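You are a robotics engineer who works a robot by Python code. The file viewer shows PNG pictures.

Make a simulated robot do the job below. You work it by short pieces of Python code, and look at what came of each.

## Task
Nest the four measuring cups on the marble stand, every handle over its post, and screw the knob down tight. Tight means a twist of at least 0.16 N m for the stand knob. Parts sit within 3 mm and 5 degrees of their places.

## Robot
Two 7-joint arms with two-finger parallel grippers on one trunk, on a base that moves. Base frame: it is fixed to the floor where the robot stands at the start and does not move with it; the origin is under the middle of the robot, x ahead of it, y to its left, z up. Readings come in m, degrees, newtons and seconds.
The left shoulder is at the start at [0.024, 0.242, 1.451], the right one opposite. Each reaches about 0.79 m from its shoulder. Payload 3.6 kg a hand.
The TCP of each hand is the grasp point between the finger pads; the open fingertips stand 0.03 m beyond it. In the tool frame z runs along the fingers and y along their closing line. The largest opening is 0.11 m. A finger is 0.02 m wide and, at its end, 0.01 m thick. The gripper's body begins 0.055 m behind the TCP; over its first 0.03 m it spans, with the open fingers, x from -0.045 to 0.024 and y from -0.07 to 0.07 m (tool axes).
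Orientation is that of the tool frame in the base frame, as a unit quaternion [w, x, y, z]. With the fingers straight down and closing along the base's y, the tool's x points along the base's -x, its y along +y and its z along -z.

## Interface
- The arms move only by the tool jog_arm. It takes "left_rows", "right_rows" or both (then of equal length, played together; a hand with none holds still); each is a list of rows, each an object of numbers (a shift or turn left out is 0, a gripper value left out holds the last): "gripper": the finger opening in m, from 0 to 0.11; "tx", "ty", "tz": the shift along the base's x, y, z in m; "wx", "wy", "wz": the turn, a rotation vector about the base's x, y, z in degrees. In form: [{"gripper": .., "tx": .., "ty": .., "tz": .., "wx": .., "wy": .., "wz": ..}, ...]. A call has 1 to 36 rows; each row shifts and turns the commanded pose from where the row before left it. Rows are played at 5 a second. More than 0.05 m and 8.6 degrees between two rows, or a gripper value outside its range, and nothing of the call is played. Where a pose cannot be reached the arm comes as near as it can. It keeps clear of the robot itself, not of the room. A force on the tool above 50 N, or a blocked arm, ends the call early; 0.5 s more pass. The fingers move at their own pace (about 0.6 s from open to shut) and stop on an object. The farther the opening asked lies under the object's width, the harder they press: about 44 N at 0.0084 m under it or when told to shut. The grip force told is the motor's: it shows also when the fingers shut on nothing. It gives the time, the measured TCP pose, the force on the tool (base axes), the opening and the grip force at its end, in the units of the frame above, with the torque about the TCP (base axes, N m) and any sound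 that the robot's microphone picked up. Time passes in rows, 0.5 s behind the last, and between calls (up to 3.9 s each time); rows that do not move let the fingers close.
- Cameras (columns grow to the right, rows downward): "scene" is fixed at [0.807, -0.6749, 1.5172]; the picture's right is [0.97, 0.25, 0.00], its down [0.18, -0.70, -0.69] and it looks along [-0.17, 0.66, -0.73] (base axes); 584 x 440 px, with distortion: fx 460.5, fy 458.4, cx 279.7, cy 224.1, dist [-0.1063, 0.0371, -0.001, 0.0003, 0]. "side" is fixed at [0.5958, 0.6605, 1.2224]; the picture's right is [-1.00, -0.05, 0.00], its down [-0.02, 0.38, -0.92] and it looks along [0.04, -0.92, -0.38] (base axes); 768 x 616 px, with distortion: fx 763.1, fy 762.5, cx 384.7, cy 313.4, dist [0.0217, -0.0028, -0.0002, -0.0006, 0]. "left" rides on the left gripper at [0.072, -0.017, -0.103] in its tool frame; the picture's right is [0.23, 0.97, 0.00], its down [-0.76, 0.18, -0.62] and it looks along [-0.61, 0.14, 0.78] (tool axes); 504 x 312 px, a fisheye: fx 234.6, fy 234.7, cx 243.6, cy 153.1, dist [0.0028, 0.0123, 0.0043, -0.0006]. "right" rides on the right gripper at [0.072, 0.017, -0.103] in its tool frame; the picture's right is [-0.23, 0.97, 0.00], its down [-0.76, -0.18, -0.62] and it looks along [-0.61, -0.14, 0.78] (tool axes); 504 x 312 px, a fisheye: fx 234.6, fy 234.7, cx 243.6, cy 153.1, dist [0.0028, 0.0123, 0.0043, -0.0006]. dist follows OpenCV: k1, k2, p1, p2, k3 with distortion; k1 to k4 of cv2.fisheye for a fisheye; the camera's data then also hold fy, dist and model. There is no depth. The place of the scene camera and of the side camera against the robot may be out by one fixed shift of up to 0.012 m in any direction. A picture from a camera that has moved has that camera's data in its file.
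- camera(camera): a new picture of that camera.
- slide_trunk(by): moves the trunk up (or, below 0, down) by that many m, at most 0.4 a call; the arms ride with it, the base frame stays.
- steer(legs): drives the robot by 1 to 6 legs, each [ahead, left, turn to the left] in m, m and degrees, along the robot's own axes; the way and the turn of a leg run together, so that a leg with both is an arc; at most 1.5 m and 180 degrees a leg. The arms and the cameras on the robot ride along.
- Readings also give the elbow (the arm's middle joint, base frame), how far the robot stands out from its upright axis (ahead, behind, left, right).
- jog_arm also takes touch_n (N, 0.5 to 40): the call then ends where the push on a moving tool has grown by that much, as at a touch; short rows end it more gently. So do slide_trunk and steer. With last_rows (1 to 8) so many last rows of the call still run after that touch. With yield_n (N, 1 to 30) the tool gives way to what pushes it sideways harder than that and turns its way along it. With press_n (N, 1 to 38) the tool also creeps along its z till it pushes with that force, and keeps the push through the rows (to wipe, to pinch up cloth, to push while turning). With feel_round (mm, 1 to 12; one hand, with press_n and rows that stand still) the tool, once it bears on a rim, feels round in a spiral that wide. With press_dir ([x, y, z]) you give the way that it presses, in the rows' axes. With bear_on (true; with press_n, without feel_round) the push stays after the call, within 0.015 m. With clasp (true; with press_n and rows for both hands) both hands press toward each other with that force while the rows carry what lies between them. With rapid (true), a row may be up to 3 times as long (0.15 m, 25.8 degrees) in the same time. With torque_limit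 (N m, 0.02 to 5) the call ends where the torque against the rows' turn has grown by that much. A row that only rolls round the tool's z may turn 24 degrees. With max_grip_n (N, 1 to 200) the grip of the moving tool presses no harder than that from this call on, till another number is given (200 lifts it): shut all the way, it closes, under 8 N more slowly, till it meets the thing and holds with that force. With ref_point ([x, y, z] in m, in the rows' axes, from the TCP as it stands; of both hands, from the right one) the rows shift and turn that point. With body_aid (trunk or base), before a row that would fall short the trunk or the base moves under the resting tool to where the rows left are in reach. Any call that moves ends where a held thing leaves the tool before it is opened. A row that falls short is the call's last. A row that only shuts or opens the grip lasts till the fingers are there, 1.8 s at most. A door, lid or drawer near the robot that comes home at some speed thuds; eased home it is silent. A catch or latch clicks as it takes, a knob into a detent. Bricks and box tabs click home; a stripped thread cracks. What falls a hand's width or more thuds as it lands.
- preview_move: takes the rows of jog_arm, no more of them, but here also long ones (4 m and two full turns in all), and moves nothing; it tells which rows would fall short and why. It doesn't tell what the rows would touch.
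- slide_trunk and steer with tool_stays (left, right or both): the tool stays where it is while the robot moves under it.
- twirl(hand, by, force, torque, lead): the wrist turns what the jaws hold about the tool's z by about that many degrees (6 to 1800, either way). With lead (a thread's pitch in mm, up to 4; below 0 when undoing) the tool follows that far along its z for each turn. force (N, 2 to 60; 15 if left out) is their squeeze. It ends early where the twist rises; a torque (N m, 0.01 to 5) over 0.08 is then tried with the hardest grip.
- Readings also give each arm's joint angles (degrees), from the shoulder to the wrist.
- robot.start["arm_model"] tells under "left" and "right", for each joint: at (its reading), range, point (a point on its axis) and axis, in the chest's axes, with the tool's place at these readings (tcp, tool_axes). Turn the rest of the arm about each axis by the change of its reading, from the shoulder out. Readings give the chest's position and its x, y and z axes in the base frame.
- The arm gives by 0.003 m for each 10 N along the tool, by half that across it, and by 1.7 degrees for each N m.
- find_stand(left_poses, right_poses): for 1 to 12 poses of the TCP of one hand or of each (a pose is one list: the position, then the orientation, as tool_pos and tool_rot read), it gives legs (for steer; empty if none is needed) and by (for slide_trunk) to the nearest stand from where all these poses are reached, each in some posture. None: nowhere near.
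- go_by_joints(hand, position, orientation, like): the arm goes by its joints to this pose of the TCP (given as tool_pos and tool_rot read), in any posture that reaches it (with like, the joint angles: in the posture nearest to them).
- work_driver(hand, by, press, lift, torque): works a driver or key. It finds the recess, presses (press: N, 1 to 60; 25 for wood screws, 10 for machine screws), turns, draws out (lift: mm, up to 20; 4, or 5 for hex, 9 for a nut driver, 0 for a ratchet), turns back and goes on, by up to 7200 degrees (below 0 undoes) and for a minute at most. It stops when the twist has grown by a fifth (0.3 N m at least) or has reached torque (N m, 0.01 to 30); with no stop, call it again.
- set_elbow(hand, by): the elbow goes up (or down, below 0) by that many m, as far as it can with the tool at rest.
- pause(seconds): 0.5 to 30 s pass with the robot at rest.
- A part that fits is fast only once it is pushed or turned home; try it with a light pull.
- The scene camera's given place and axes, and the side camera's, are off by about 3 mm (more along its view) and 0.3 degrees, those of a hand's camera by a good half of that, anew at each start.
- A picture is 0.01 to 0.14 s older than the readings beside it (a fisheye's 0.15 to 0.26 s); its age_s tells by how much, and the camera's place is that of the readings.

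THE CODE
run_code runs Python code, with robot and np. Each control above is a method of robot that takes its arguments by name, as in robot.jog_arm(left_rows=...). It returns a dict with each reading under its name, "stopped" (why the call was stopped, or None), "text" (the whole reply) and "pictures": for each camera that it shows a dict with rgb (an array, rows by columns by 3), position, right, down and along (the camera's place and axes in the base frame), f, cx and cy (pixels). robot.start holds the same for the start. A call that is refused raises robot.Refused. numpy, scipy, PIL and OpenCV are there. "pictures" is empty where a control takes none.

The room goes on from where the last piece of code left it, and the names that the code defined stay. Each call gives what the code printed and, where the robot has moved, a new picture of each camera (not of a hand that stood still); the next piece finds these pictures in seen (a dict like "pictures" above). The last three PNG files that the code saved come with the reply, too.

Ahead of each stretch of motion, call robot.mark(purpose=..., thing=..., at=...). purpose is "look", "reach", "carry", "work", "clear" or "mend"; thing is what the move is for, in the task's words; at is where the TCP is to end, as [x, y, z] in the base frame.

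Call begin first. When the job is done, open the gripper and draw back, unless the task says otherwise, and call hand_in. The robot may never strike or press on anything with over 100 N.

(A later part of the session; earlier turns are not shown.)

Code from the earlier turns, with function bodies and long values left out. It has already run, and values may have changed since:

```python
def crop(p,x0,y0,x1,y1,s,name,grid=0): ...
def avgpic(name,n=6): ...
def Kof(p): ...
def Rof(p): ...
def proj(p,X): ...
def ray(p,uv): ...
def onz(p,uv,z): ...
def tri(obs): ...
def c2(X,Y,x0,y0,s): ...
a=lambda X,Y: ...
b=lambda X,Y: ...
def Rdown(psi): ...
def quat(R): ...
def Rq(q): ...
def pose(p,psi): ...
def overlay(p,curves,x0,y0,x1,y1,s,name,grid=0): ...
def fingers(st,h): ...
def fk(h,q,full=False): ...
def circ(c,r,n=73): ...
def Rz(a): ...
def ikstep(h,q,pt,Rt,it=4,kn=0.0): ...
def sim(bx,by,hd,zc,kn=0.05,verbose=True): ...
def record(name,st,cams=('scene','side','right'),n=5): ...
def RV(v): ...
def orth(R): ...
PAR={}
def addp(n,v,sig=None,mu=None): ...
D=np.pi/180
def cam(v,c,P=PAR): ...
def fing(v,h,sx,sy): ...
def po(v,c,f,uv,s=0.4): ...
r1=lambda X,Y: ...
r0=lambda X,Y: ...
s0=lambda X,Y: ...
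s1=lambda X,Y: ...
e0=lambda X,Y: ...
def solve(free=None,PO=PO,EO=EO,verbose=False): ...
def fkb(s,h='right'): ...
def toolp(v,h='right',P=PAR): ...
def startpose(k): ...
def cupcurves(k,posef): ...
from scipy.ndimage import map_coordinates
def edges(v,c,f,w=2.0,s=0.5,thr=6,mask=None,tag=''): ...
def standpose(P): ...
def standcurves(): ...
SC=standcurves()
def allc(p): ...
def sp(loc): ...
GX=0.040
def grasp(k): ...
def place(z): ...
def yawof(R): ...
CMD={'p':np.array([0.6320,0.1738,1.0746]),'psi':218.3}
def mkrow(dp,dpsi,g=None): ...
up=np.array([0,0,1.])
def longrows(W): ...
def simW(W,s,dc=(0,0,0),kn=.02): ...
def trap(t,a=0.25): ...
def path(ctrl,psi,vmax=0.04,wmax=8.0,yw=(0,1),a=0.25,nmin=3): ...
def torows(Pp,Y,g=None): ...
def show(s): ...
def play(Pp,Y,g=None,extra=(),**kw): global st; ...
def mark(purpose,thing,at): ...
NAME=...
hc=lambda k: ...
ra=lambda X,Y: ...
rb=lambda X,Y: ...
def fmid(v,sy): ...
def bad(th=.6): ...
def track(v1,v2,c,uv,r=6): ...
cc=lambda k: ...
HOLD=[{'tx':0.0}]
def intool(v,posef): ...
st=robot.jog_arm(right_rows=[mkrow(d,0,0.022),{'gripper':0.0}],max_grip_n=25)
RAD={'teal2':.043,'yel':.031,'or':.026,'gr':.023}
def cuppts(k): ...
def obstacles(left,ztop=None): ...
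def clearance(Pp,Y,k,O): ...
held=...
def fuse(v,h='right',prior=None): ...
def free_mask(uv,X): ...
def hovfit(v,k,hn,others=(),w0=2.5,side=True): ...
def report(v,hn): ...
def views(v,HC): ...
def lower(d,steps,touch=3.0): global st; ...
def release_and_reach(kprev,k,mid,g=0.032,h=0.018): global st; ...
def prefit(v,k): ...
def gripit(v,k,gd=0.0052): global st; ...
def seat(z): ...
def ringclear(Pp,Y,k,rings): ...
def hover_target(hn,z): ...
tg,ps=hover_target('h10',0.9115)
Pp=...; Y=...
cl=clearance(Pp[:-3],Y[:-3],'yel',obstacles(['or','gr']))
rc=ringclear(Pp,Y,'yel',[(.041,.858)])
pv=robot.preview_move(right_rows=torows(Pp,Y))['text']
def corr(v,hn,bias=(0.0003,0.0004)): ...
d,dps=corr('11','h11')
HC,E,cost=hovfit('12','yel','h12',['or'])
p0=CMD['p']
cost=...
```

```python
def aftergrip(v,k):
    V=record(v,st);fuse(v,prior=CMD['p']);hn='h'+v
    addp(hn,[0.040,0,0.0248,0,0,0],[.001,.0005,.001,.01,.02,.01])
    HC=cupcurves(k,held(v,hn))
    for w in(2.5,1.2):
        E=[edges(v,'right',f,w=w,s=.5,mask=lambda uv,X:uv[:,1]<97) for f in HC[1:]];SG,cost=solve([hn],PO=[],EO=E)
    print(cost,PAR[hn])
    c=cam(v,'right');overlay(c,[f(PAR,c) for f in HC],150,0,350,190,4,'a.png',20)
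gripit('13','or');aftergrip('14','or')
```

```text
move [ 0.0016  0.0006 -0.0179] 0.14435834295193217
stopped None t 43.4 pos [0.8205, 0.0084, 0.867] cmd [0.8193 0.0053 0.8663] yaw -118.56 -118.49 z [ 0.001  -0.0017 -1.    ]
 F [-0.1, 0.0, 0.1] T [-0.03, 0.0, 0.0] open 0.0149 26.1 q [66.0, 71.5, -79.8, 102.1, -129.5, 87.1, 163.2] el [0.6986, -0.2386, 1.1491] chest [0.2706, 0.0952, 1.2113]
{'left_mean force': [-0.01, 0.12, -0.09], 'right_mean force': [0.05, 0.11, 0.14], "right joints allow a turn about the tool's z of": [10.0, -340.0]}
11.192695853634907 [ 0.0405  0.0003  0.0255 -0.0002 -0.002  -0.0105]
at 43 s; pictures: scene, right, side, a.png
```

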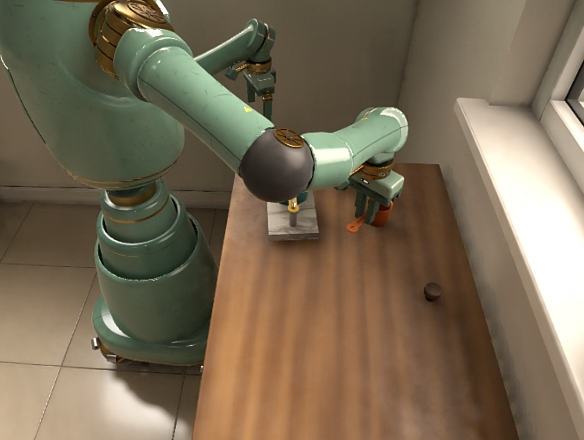

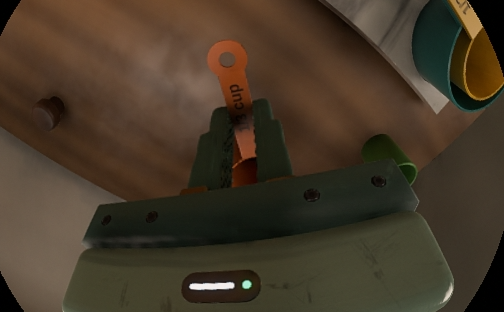

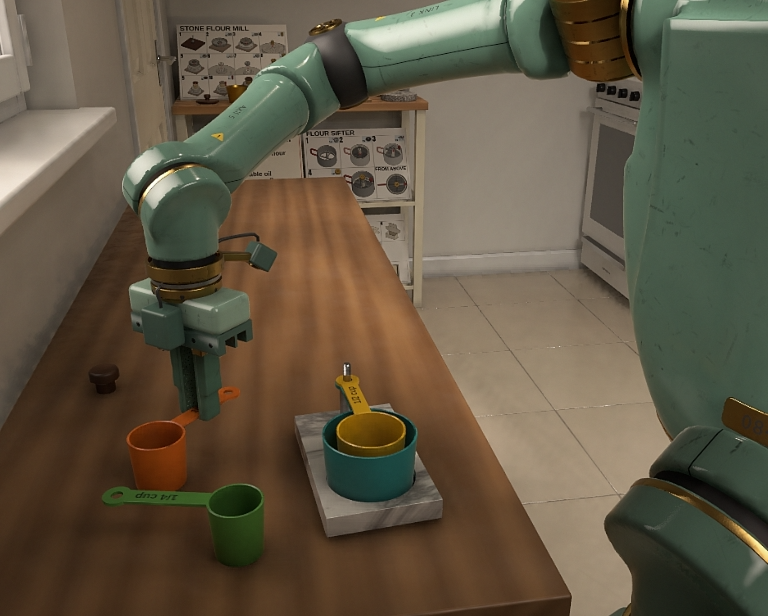

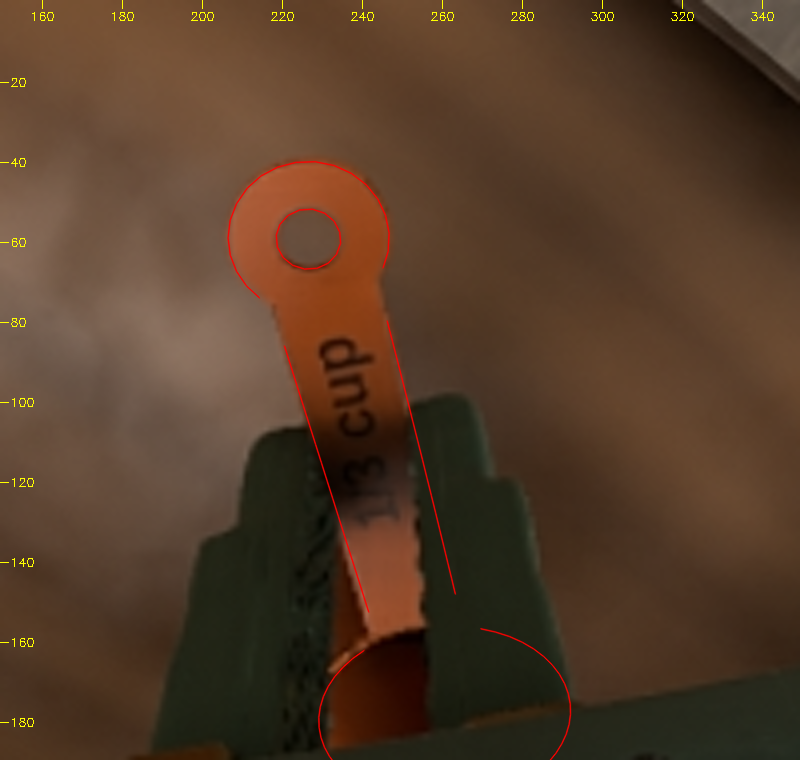

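```python
CMD['p']=CMD['p']+[0.0015,0.0006,-0.0003];PAR['h14'][5]=0
tg,ps=hover_target('h14',0.9125);p0=CMD['p']
Pp,Y=path([p0+[0,0,.05],[p0[0]-.02,p0[1],.97],[tg[0]+.04,tg[1],.98],[tg[0],tg[1],.977],[tg[0],tg[1],.955],tg+.025*up,tg],ps,vmax=0.026,yw=(.1,.62),a=.4);print(len(Y));print((Pp-tg)[-10:])
cl=clearance(Pp[:-4],Y[:-4],'or',obstacles(['gr']));rc=ringclear(Pp,Y,'or',[(.041,.858),(.029,.861)]);print(min(cl.values()),rc)
pv=robot.preview_move(right_rows=torows(Pp,Y))['text'];print(pv)
if pv.startswith('every') and min(cl.values())>0.008 and min(rc)>0.004:
    mark('carry',NAME['or'],[tg[0],tg[1],0.891]);play(Pp,Y,extra=HOLD)
    V=record('15',st);fuse('15',prior=CMD['p']);addp('h15',PAR['h14'],[.001,.0005,.0005,.01,.02,.003])
    HC,E,cost=hovfit('15','or','h15',['gr']);print(cost,PAR['h15'],toolp('15')[0]);report('15','h15');views('15',HC)
```

```text
20
[[ 0.0736 -0.0034  0.0632]
 [ 0.0485 -0.0015  0.0654]
 [ 0.0239 -0.0002  0.0655]
 [ 0.0038 -0.      0.059 ]
 [ 0.     -0.      0.0415]
 [ 0.      0.      0.0266]
 [-0.     -0.      0.015 ]
 [-0.     -0.      0.0066]
 [ 0.      0.      0.0017]
 [ 0.      0.      0.    ]]
0.033 [0.017, 0.005]
every row is in reach
stopped None t 47.4 pos [0.6647, 0.0175, 0.9149] cmd [0.6643 0.0151 0.9125] yaw -72.43 -72.38 z [ 0.0032 -0.0024 -1.    ]
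 F [0.3, -0.2, -0.3] T [0.0, 0.02, -0.02] open 0.0149 26.0 q [70.5, 77.7, -86.7, 138.1, -139.9, 95.0, 144.5] el [0.6862, -0.2631, 1.1677] chest [0.2704, 0.0951, 1.2118]
{"right joints allow a turn about the tool's z of": [30.0, -320.0]}
25.101479174157365 [ 0.0404  0.0003  0.0257 -0.0022 -0.0044  0.0001] [0.6631 0.0159 0.9144]
hole-post (stand axes) [-0.0011 -0.0008  0.0766] bowl-recess [-0.0011 -0.0006  0.0768]
at 47 s; pictures: scene, right, side, a.png, b.png, c.png
```

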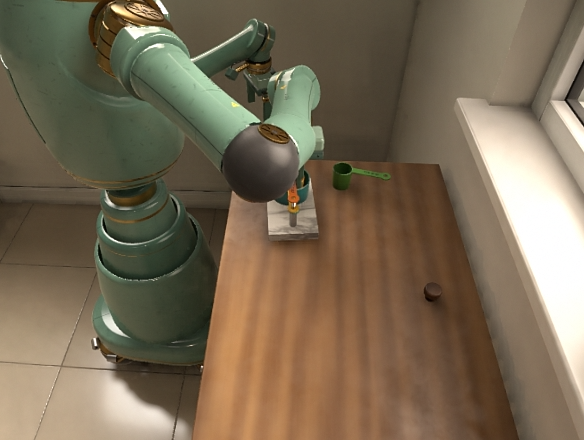

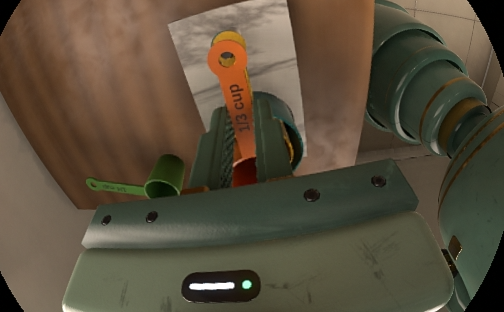

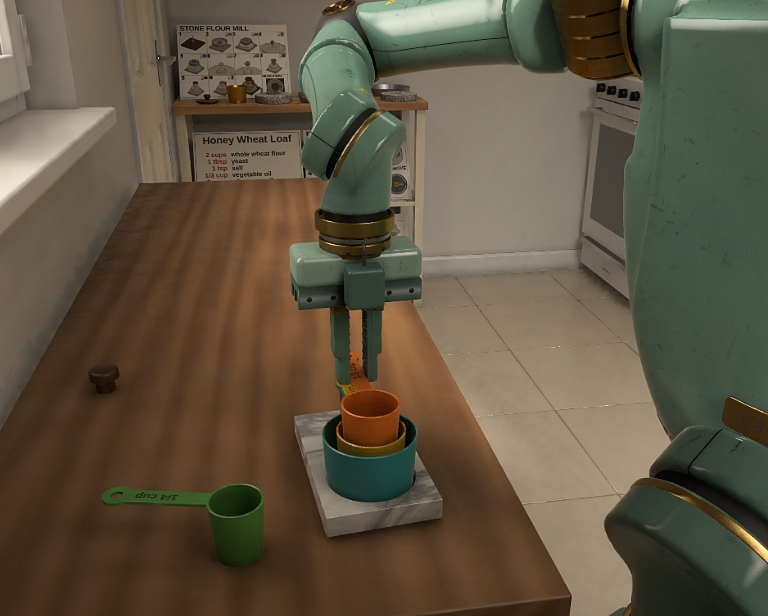

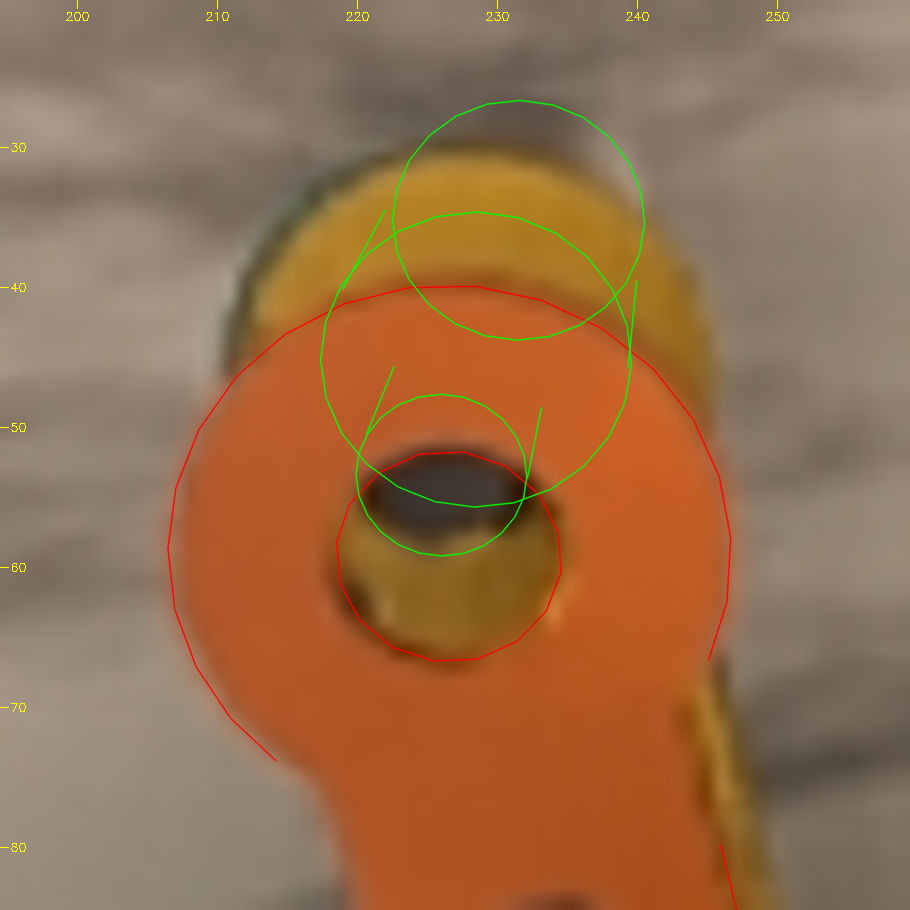

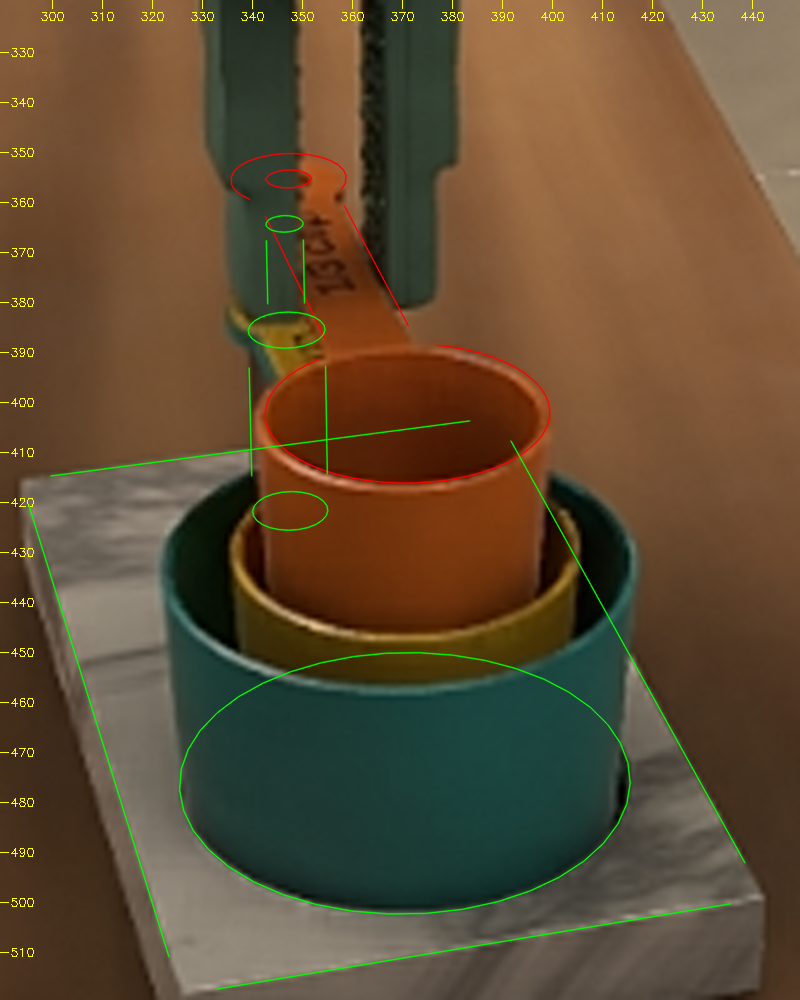

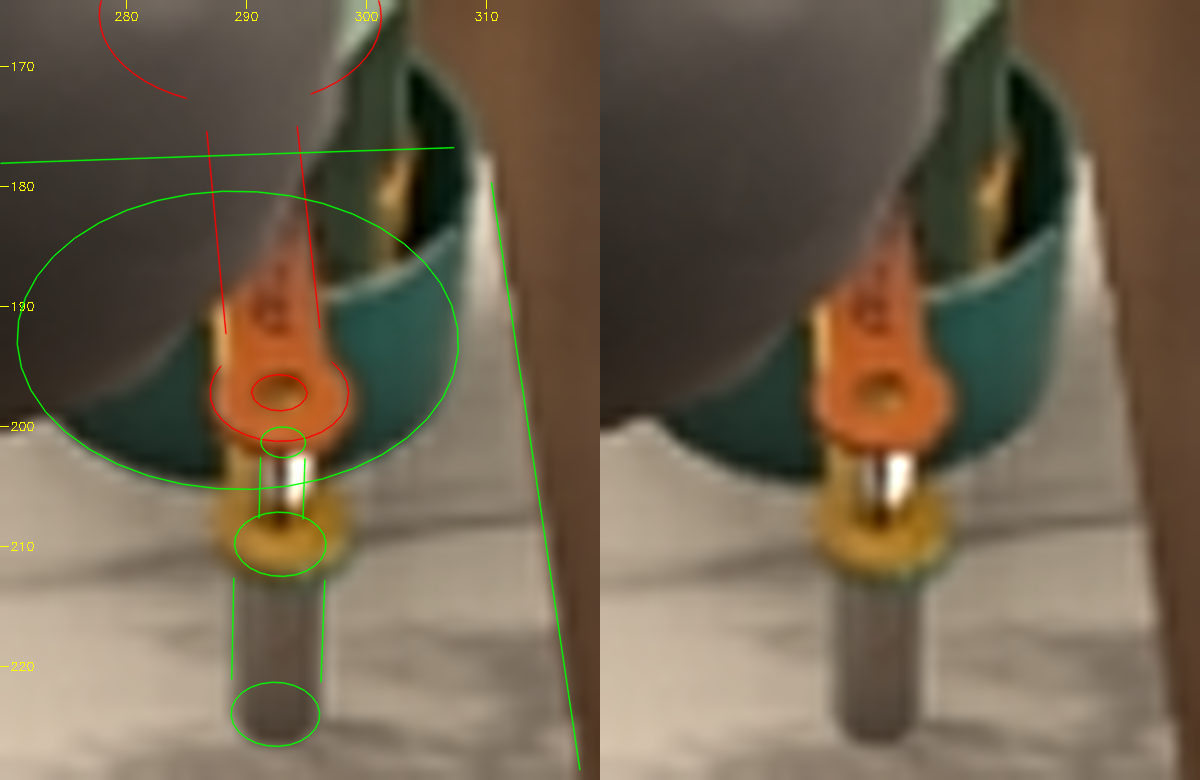

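```python
CMD['p']=toolp('15')[0].copy();CMD['p'][2]=0.914;CMD['psi']=yawof(toolp('15')[1])
d,dps=corr('15','h15',bias=(0.0001,0.0002))
mark('carry',NAME['or'],CMD['p']+d+[0,0,-.0232])
lower([d[0],d[1],-0.0232,dps],[1.5,2.5,3.5,4,4,3.5,2.5,1.3,.7])
V=record('16',st);fuse('16',prior=CMD['p']);addp('h16',PAR['h15'],[.001,.0005,.0005,.01,.02,.003])
HC,E,cost=hovfit('16','or','h16',[]);print(cost,PAR['h16'],toolp('16')[0]);report('16','h16');views('16',HC)
```

```text
corr [ 0.0008 -0.0008  0.    ] 0.09477232206614872
stopped stopped in row 9 (right hand): the force on the tool changed by as much as was asked; the commanded pose now lies on the row's line, as far along as the tool got t 49.7 pos [0.666, 0.0159, 0.8909] cmd [0.6639 0.0151 0.8908] yaw -72.43 -72.38 z [ 0.0032 -0.0024 -1.    ]
 F [0.0, 0.0, -0.5] T [-0.02, 0.02, -0.01] open 0.0149 25.8 q [67.4, 76.7, -87.9, 136.0, -142.1, 91.6, 145.8] el [0.6885, -0.263, 1.1623] chest [0.2704, 0.0951, 1.2118]
{"right joints allow a turn about the tool's z of": [30.0, -330.0], 'stopped in row 9 (right hand)': "the force on the tool changed by as much as was asked; the commanded pose now lies on the row's line, as far along as the tool got"}
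14.421464563301422 [ 0.0405  0.0004  0.0256 -0.0027 -0.0136  0.0013] [0.6648 0.0147 0.8922]
hole-post (stand axes) [0.0007 0.0003 0.0545] bowl-recess [0.0007 0.0006 0.0555]
at 50 s; pictures: scene, right, side, a.png, b.png, c.png
```

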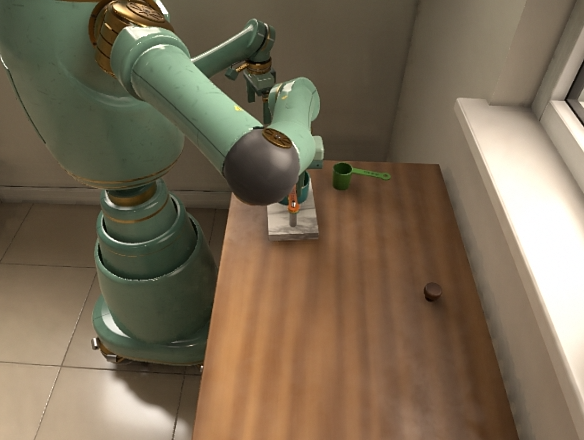

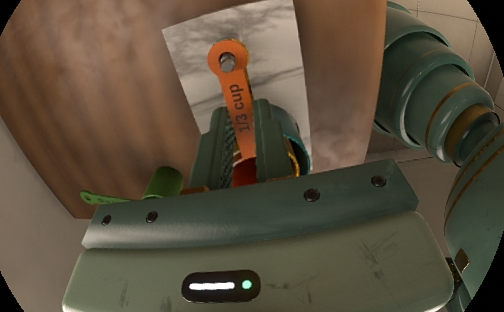

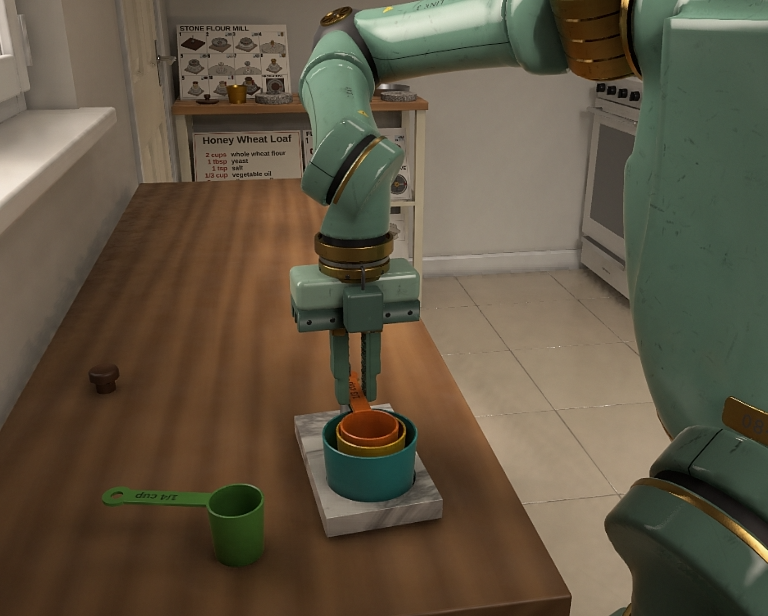

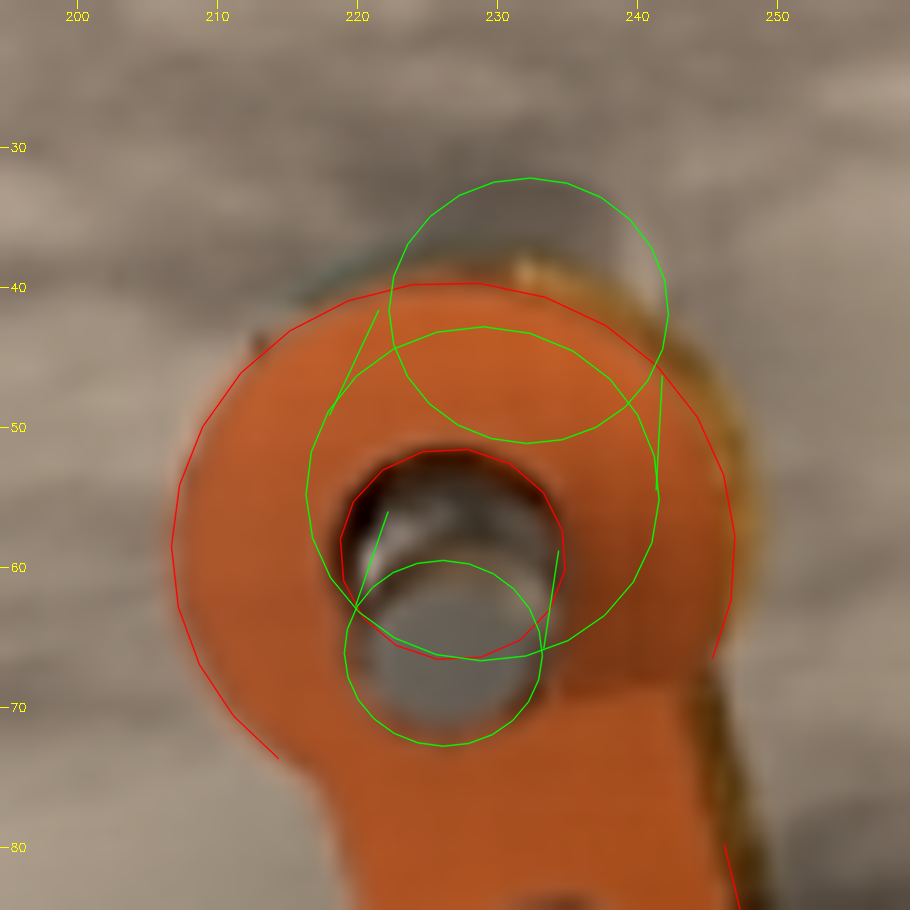

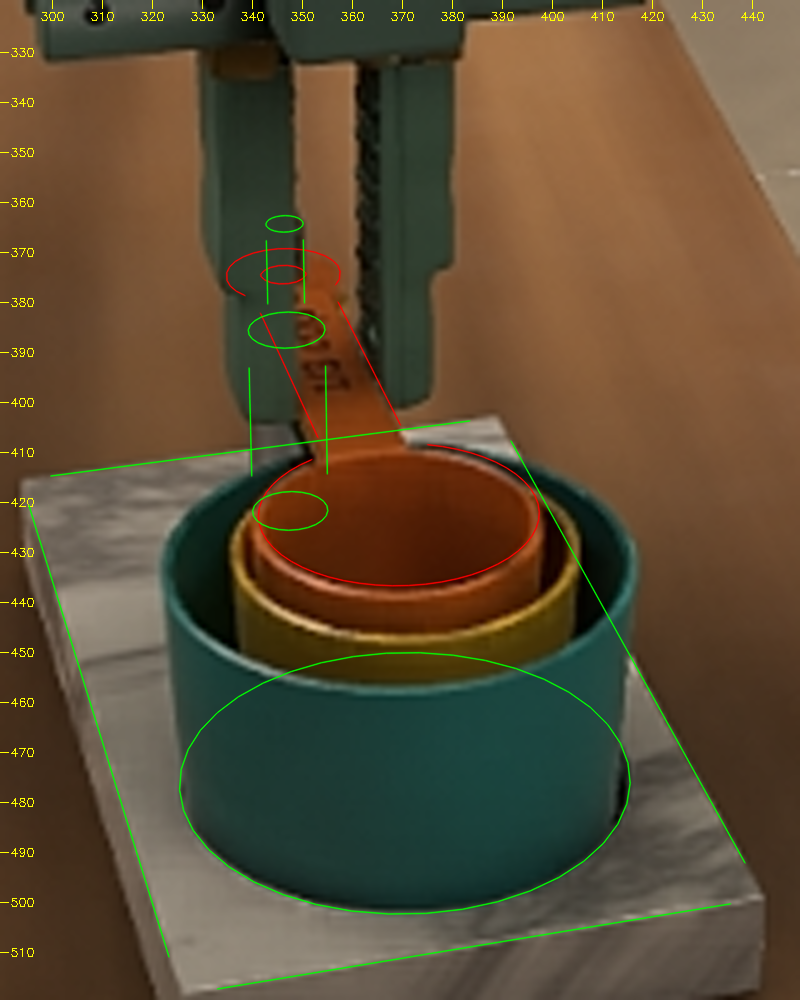

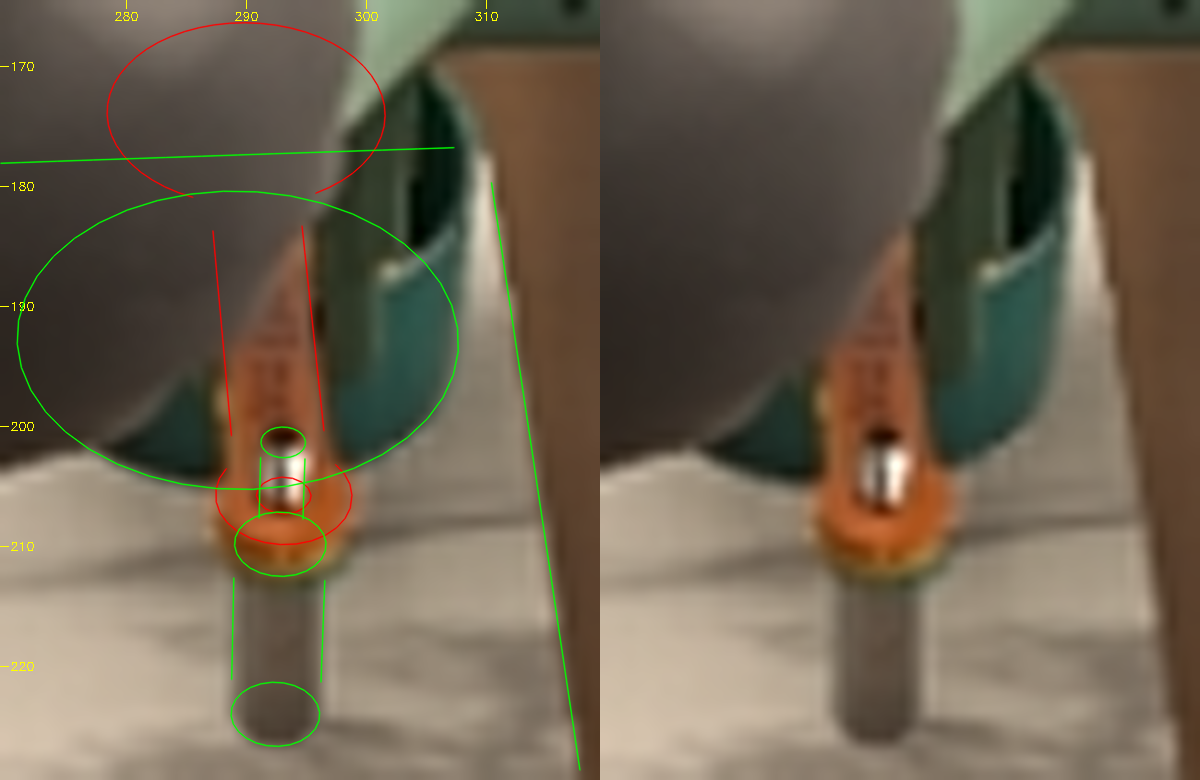

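```python
CMD['p']=np.array([0.6645,0.0149,0.8913]);p0=CMD['p']
if release_and_reach('or','gr',[p0+[0.04,0.01,.06]]):
    V=record('17',st);fuse('17',prior=CMD['p'])
    cost=prefit('17','gr')
    c=cam('17','right');overlay(c,allc(c),150,0,350,190,4,'a.png',20)
    TC=cupcurves('or',seat(0.0515))+cupcurves('yel',seat(0.0485))[:1]+cupcurves('teal',seat(0.0455))[:1]
    c=cam('17','side');overlay(c,[f(PAR,c) for f in TC],300,350,440,510,7,'b.png',10)
```

```text
16 every row is in reach
post clearance 0.0270574020760398
[[0.     0.     0.    ]
 [0.     0.     0.003 ]
 [0.0007 0.0002 0.0121]
 [0.0045 0.0016 0.0267]
 [0.017  0.0082 0.0419]] [-72.3769 -72.3769 -72.3769 -71.9066 -67.4943]
stopped None t 50.2 pos [0.6659, 0.0151, 0.8919] cmd [0.6645 0.0149 0.8913] yaw -72.43 -72.38 z [ 0.0032 -0.0024 -1.    ]
 F [-0.1, 0.4, -0.1] T [-0.01, 0.0, -0.01] open 0.0317 0.0 q [67.3, 76.9, -87.9, 136.1, -142.1, 91.5, 145.7] el [0.6879, -0.2613, 1.1623] chest [0.2705, 0.095, 1.2118]
{'left_mean force': [-0.14, 0.0, 0.14], 'right_mean force': [-0.2, -0.04, 0.54], "right joints allow a turn about the tool's z of": [30.0, -330.0]}
stopped None t 54.0 pos [0.8106, 0.1507, 0.8839] cmd [0.8088 0.1498 0.8834] yaw -1.26 -1.37 z [-0.    -0.002 -1.   ]
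 F [0.2, -0.7, 0.3] T [-0.02, -0.02, -0.04] open 0.0317 0.0 q [81.3, 49.8, -91.6, 91.7, -128.1, 91.4, 55.7] el [0.7422, -0.1194, 1.1478] chest [0.2705, 0.0952, 1.2114]
{"right joints allow a turn about the tool's z of": [140.0, -230.0]}
cost 16.67867811525768 60 (array([ 0.0394, -0.0007,  0.0431]), np.float64(-0.10700058989002614)) [0.8094 0.149  0.8845] {'p': array([0.8088, 0.1498, 0.8834]), 'psi': -1.3724033518233512}
at 54 s; pictures: scene, right, side, a.png, b.png
```

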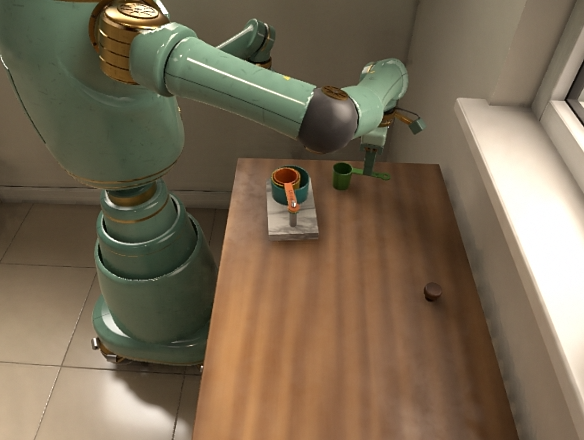

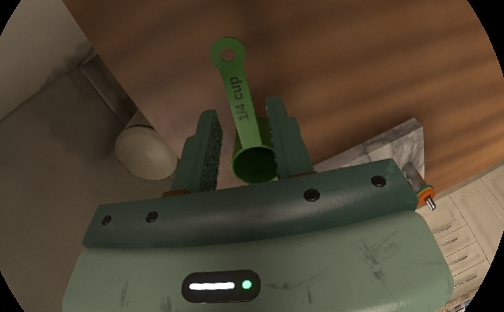

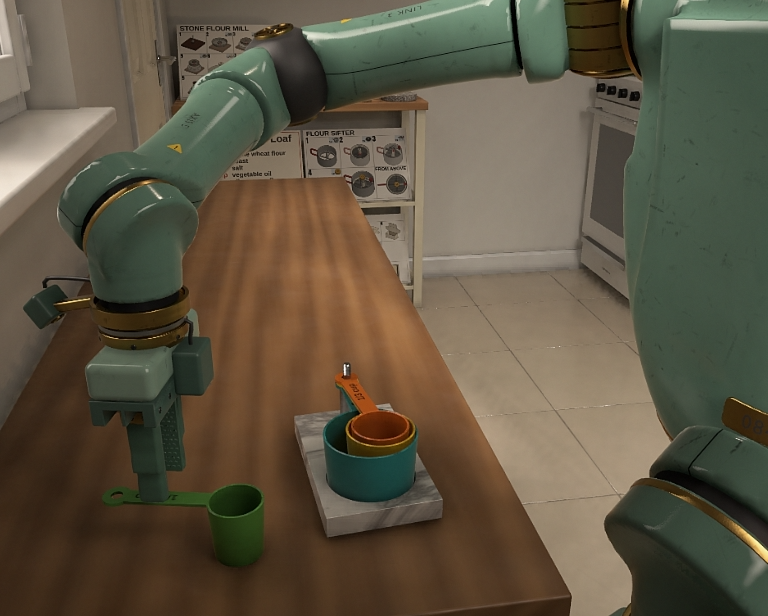

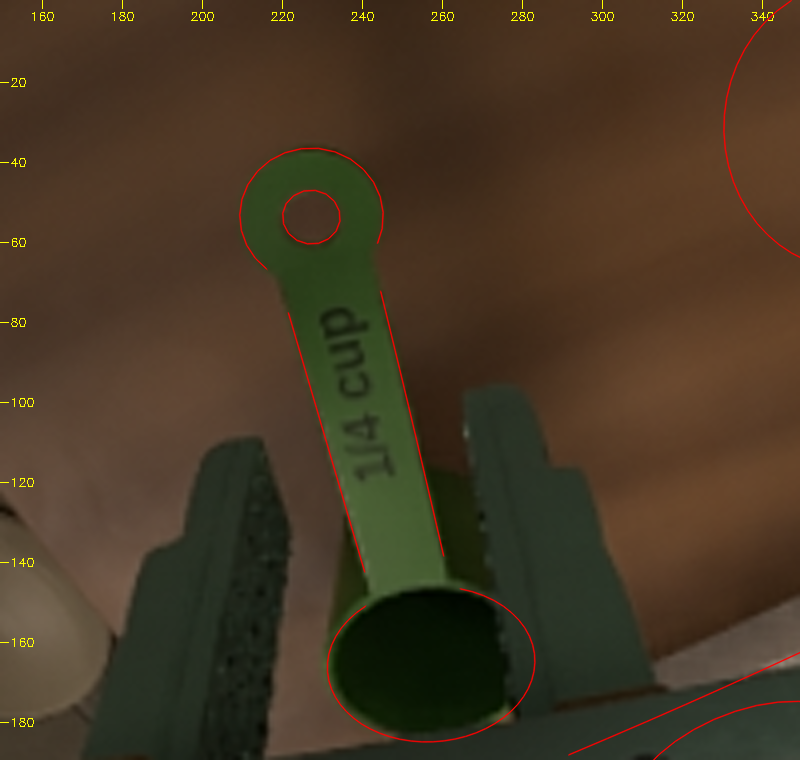

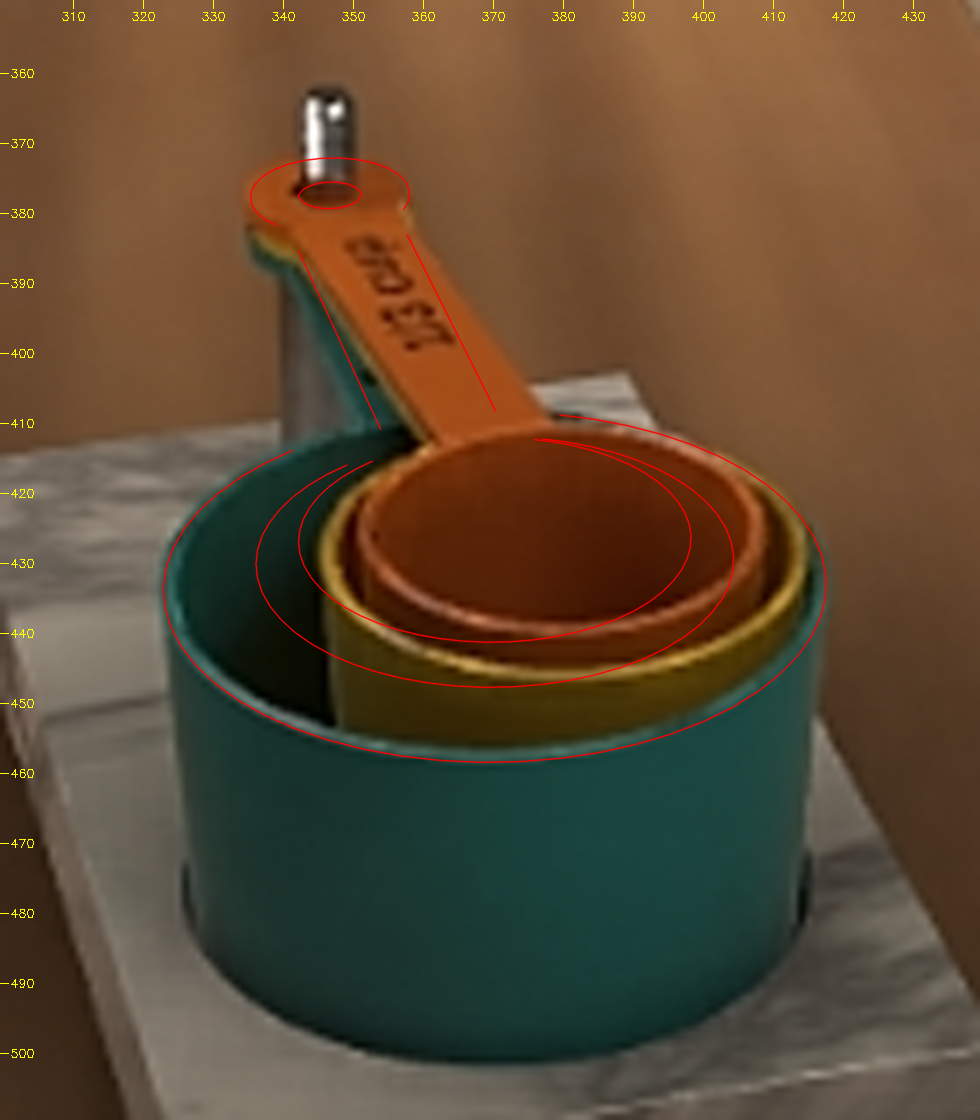

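```python
def seated(n):
    def f(P):
        so,sR=standpose(P);s=P[n];return so+sR@s[:3],sR@Rz(s[3]/D)
    return f
def ridge(v,c,f,w=2.0,s=0.5,mask=None):
    p=cam(v,c);X=f(PAR,p);uv=proj(p,X);tg=np.gradient(uv,axis=0);tg/=np.linalg.norm(tg,axis=1)[:,None];nr=np.c_[-tg[:,1],tg[:,0]]
    ts=np.arange(-w,w+.01,.125);im=p['rgb'].astype(float).sum(2);Q=uv[:,None]+nr[:,None]*ts[None,:,None]
    pr=map_coordinates(im,[Q[...,1],Q[...,0]],order=3);j=pr.argmax(1);ok=(j>1)&(j<len(ts)-2)
    if mask is not None: ok&=mask(uv,X)
    idx=np.where(ok)[0];return (v,c,f,idx,(uv+nr*ts[j][:,None])[idx],nr[idx],s,'ridge')
RR={'teal':.0415,'yel':.0300,'or':.0248,'gr':.0216}
def fitseat(v,k,init,top,cams=('side','scene')):
    n='s_'+k;addp(n,init,[.0007,.0007,.0005,.05]);addp('r_'+k,[RR[k]],.0005);C=cupcurves(k,seated(n))
    for w in(1.6,1.1):
        E=[ridge(v,c,C[0],w=w if c=='side' else 0.9,s=.5 if c=='side' else .7) for c in cams]
        if top:E+=[edges(v,'side',f,w=w) for f in C[3:]]
        SG,cost=solve([n,'r_'+k],PO=[],EO=E)
    s=PAR[n];print(k,'cost',round(cost,1),'hole',s[:3],'yaw',round(s[3]/D,2),'bowl y',round(s[1]-.098*np.sin(s[3]),4),'r',PAR['r_'+k]);return C
C1=fitseat('17','or',[0,.0005,.0518,5.6*D],True);C2=fitseat('17','yel',[0,0,.0488,5.6*D],False);C3=fitseat('17','teal',[0,0,.0458,0],False)
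c=cam('17','side');overlay(c,[f(PAR,c) for f in C1+C2[:1]+C3[:1]],300,350,440,510,7,'b.png',10)
gripit('17','gr',gd=0.0056);aftergrip('18','gr')
```

```text
or cost 7.7 hole [-0.0002  0.0004  0.0518] yaw 5.41 bowl y -0.0089 r [0.0251]
yel cost 6.5 hole [-0.     -0.      0.0483] yaw 5.45 bowl y -0.0093 r [0.0302]
teal cost 9.8 hole [0.0001 0.     0.0458] yaw -0.03 bowl y 0.0001 r [0.0417]
move [-0.0005  0.0008 -0.0187] -0.10700058989002059
stopped None t 55.9 pos [0.8089, 0.1507, 0.8652] cmd [0.8088 0.1498 0.8658] yaw -1.26 -1.37 z [-0.004 -0.002 -1.   ]
 F [0.0, 0.3, 1.1] T [-0.02, 0.07, -0.01] open 0.0149 26.2 q [79.0, 48.7, -91.6, 89.8, -128.4, 89.2, 56.2] el [0.7392, -0.1165, 1.1356] chest [0.2705, 0.0953, 1.2114]
{'left_mean force': [0.09, 0.13, 0.02], 'right_mean force': [0.4, 0.18, 0.9], "right joints allow a turn about the tool's z of": [140.0, -240.0]}
13.749989030485196 [ 0.0408  0.0005  0.0245  0.0017 -0.0041  0.0034]
at 56 s; pictures: scene, right, side, b.png, a.png
```

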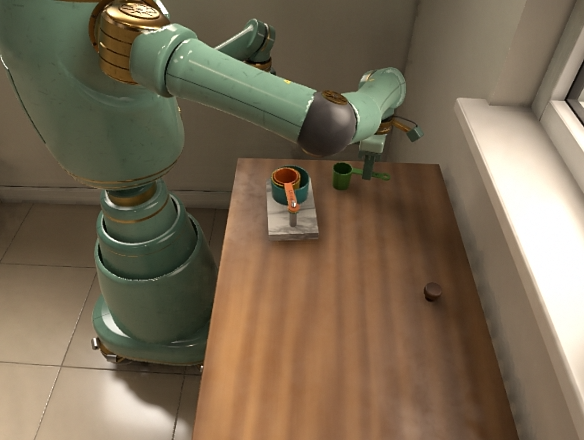

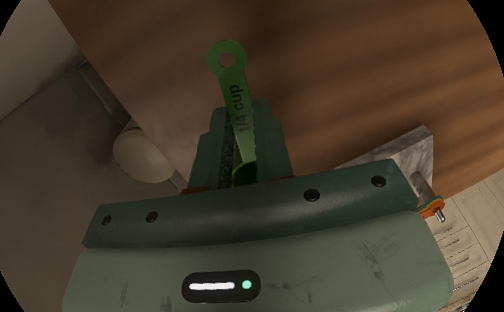

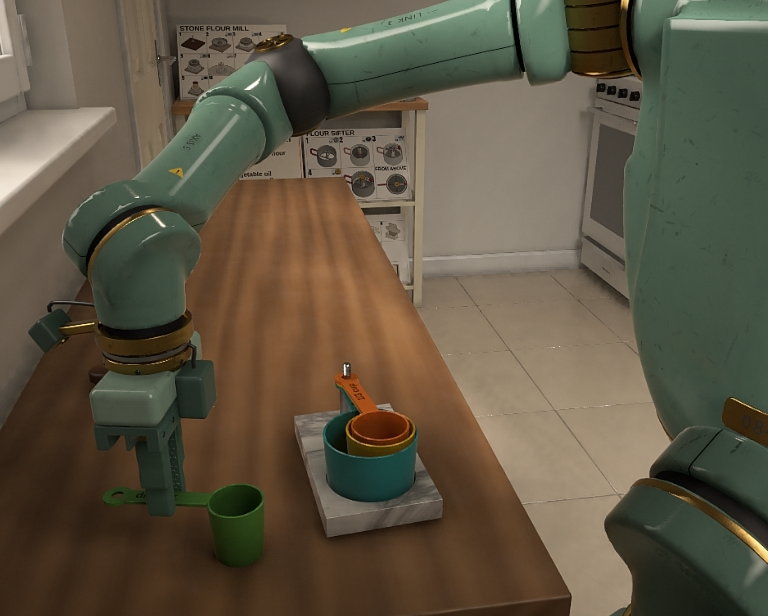

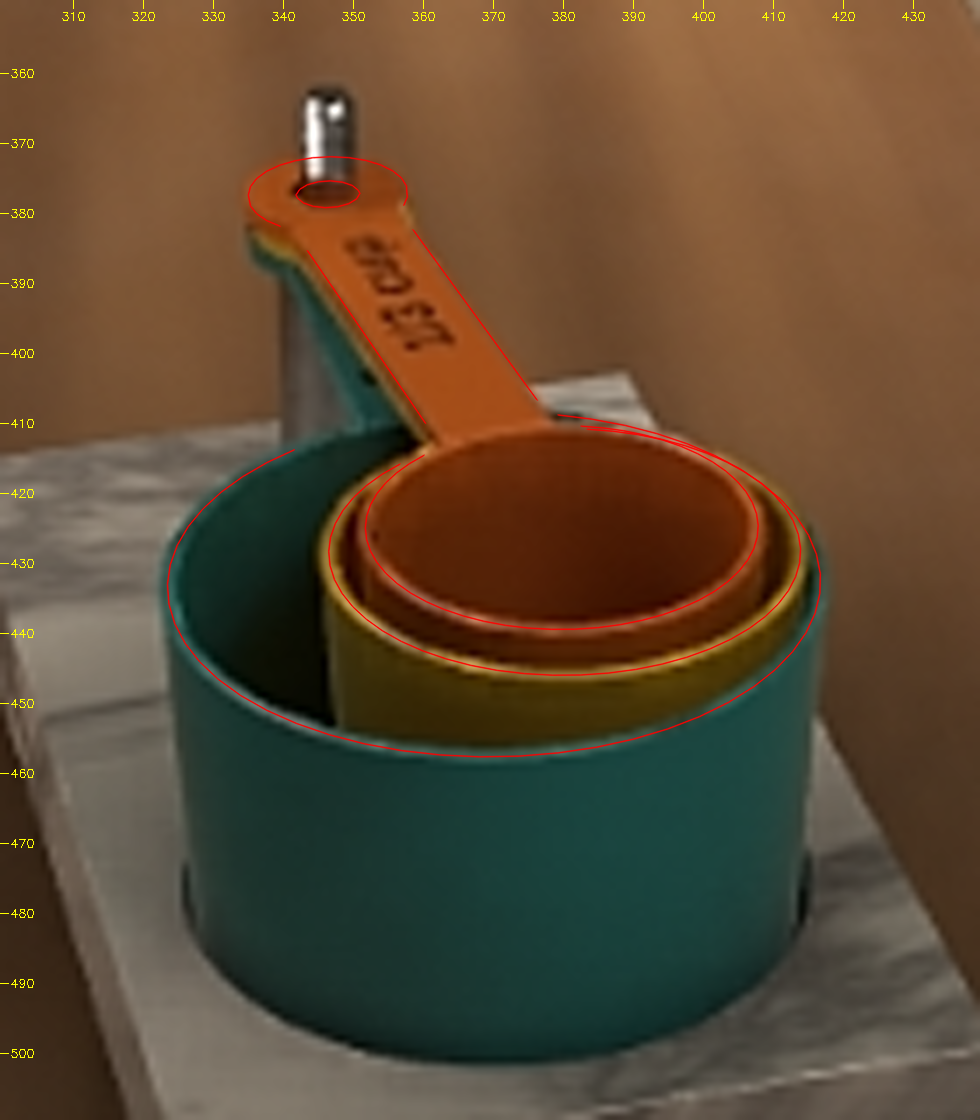

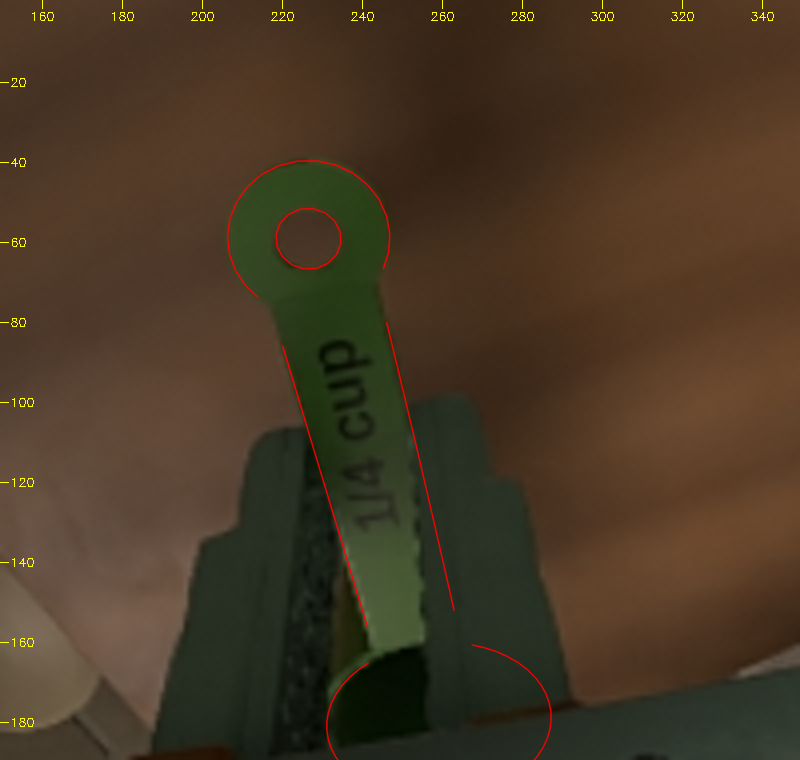

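```python
so,sR=standpose(PAR);ps=yawof(sR)+5.3;PAR['h18'][5]=0
tg=so-Rdown(ps)@PAR['h18'][:3];tg[2]=0.944;p0=CMD['p']
Pp,Y=path([p0+[0,0,.05],[p0[0]-.01,p0[1]-.01,.965],[tg[0]+.03,tg[1]+.025,.972],tg+[0,0,.02],tg],ps,vmax=0.026,yw=(.15,.88),a=.35);print(len(Y));print((Pp-tg)[-7:])
cl=clearance(Pp,Y,'gr',{**obstacles([]),'nest':((so+sR@[-.098,0,0])[:2],.043,.8645)});print(cl,clearance(Pp[:-3],Y[:-3],'gr',{'nest':((so+sR@[-.098,0,0])[:2],.043,.8645)}))
pv=robot.preview_move(right_rows=torows(Pp,Y))['text'];print(pv)
if pv.startswith('every') and min(cl.values())>0.004:
    mark('carry',NAME['gr'],[tg[0],tg[1],0.895]);play(Pp,Y,extra=HOLD)
    V=record('19',st);fuse('19',prior=CMD['p']);addp('h19',PAR['h18'],[.001,.0005,.0005,.01,.01,.003])
    HC,E,cost=hovfit('19','gr','h19',[]);print(cost,PAR['h19'],toolp('19')[0]);report('19','h19');views('19',HC)
    c=cam('19','right');overlay(c,[f(PAR,c) for f in HC]+[(f(PAR,c),(0,255,0)) for f in SC.values()],170,0,300,130,7,'a.png',10)
```

```text
18
[[0.0484 0.0426 0.025 ]
 [0.0309 0.0269 0.0243]
 [0.0166 0.0143 0.0219]
 [0.0062 0.0052 0.0165]
 [0.0011 0.0009 0.0084]
 [0.0001 0.0001 0.0021]
 [0.     0.     0.    ]]
{'post': 0.038, 'nest': 0.005} {'nest': 0.022}
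every row is in reach
stopped None t 60.2 pos [0.6601, 0.0157, 0.9448] cmd [0.6608 0.0142 0.944 ] yaw -67.16 -67.08 z [-0.0028 -0.0006 -1.    ]
 F [0.5, -0.1, -0.6] T [0.0, 0.04, 0.02] open 0.0149 25.9 q [72.1, 79.5, -81.9, 140.9, -136.3, 99.9, 136.6] el [0.6862, -0.2686, 1.1764] chest [0.2705, 0.0951, 1.2114]
{"right joints allow a turn about the tool's z of": [30.0, -310.0]}
11.110383071906561 [ 0.0408  0.0003  0.0246  0.0014 -0.0036 -0.0003] [0.66   0.0143 0.9441]
hole-post (stand axes) [-0.0004 -0.0006  0.1072] bowl-recess [ 0.     -0.0096  0.1078]
at 60 s; pictures: scene, right, side, b.png, c.png, a.png
```

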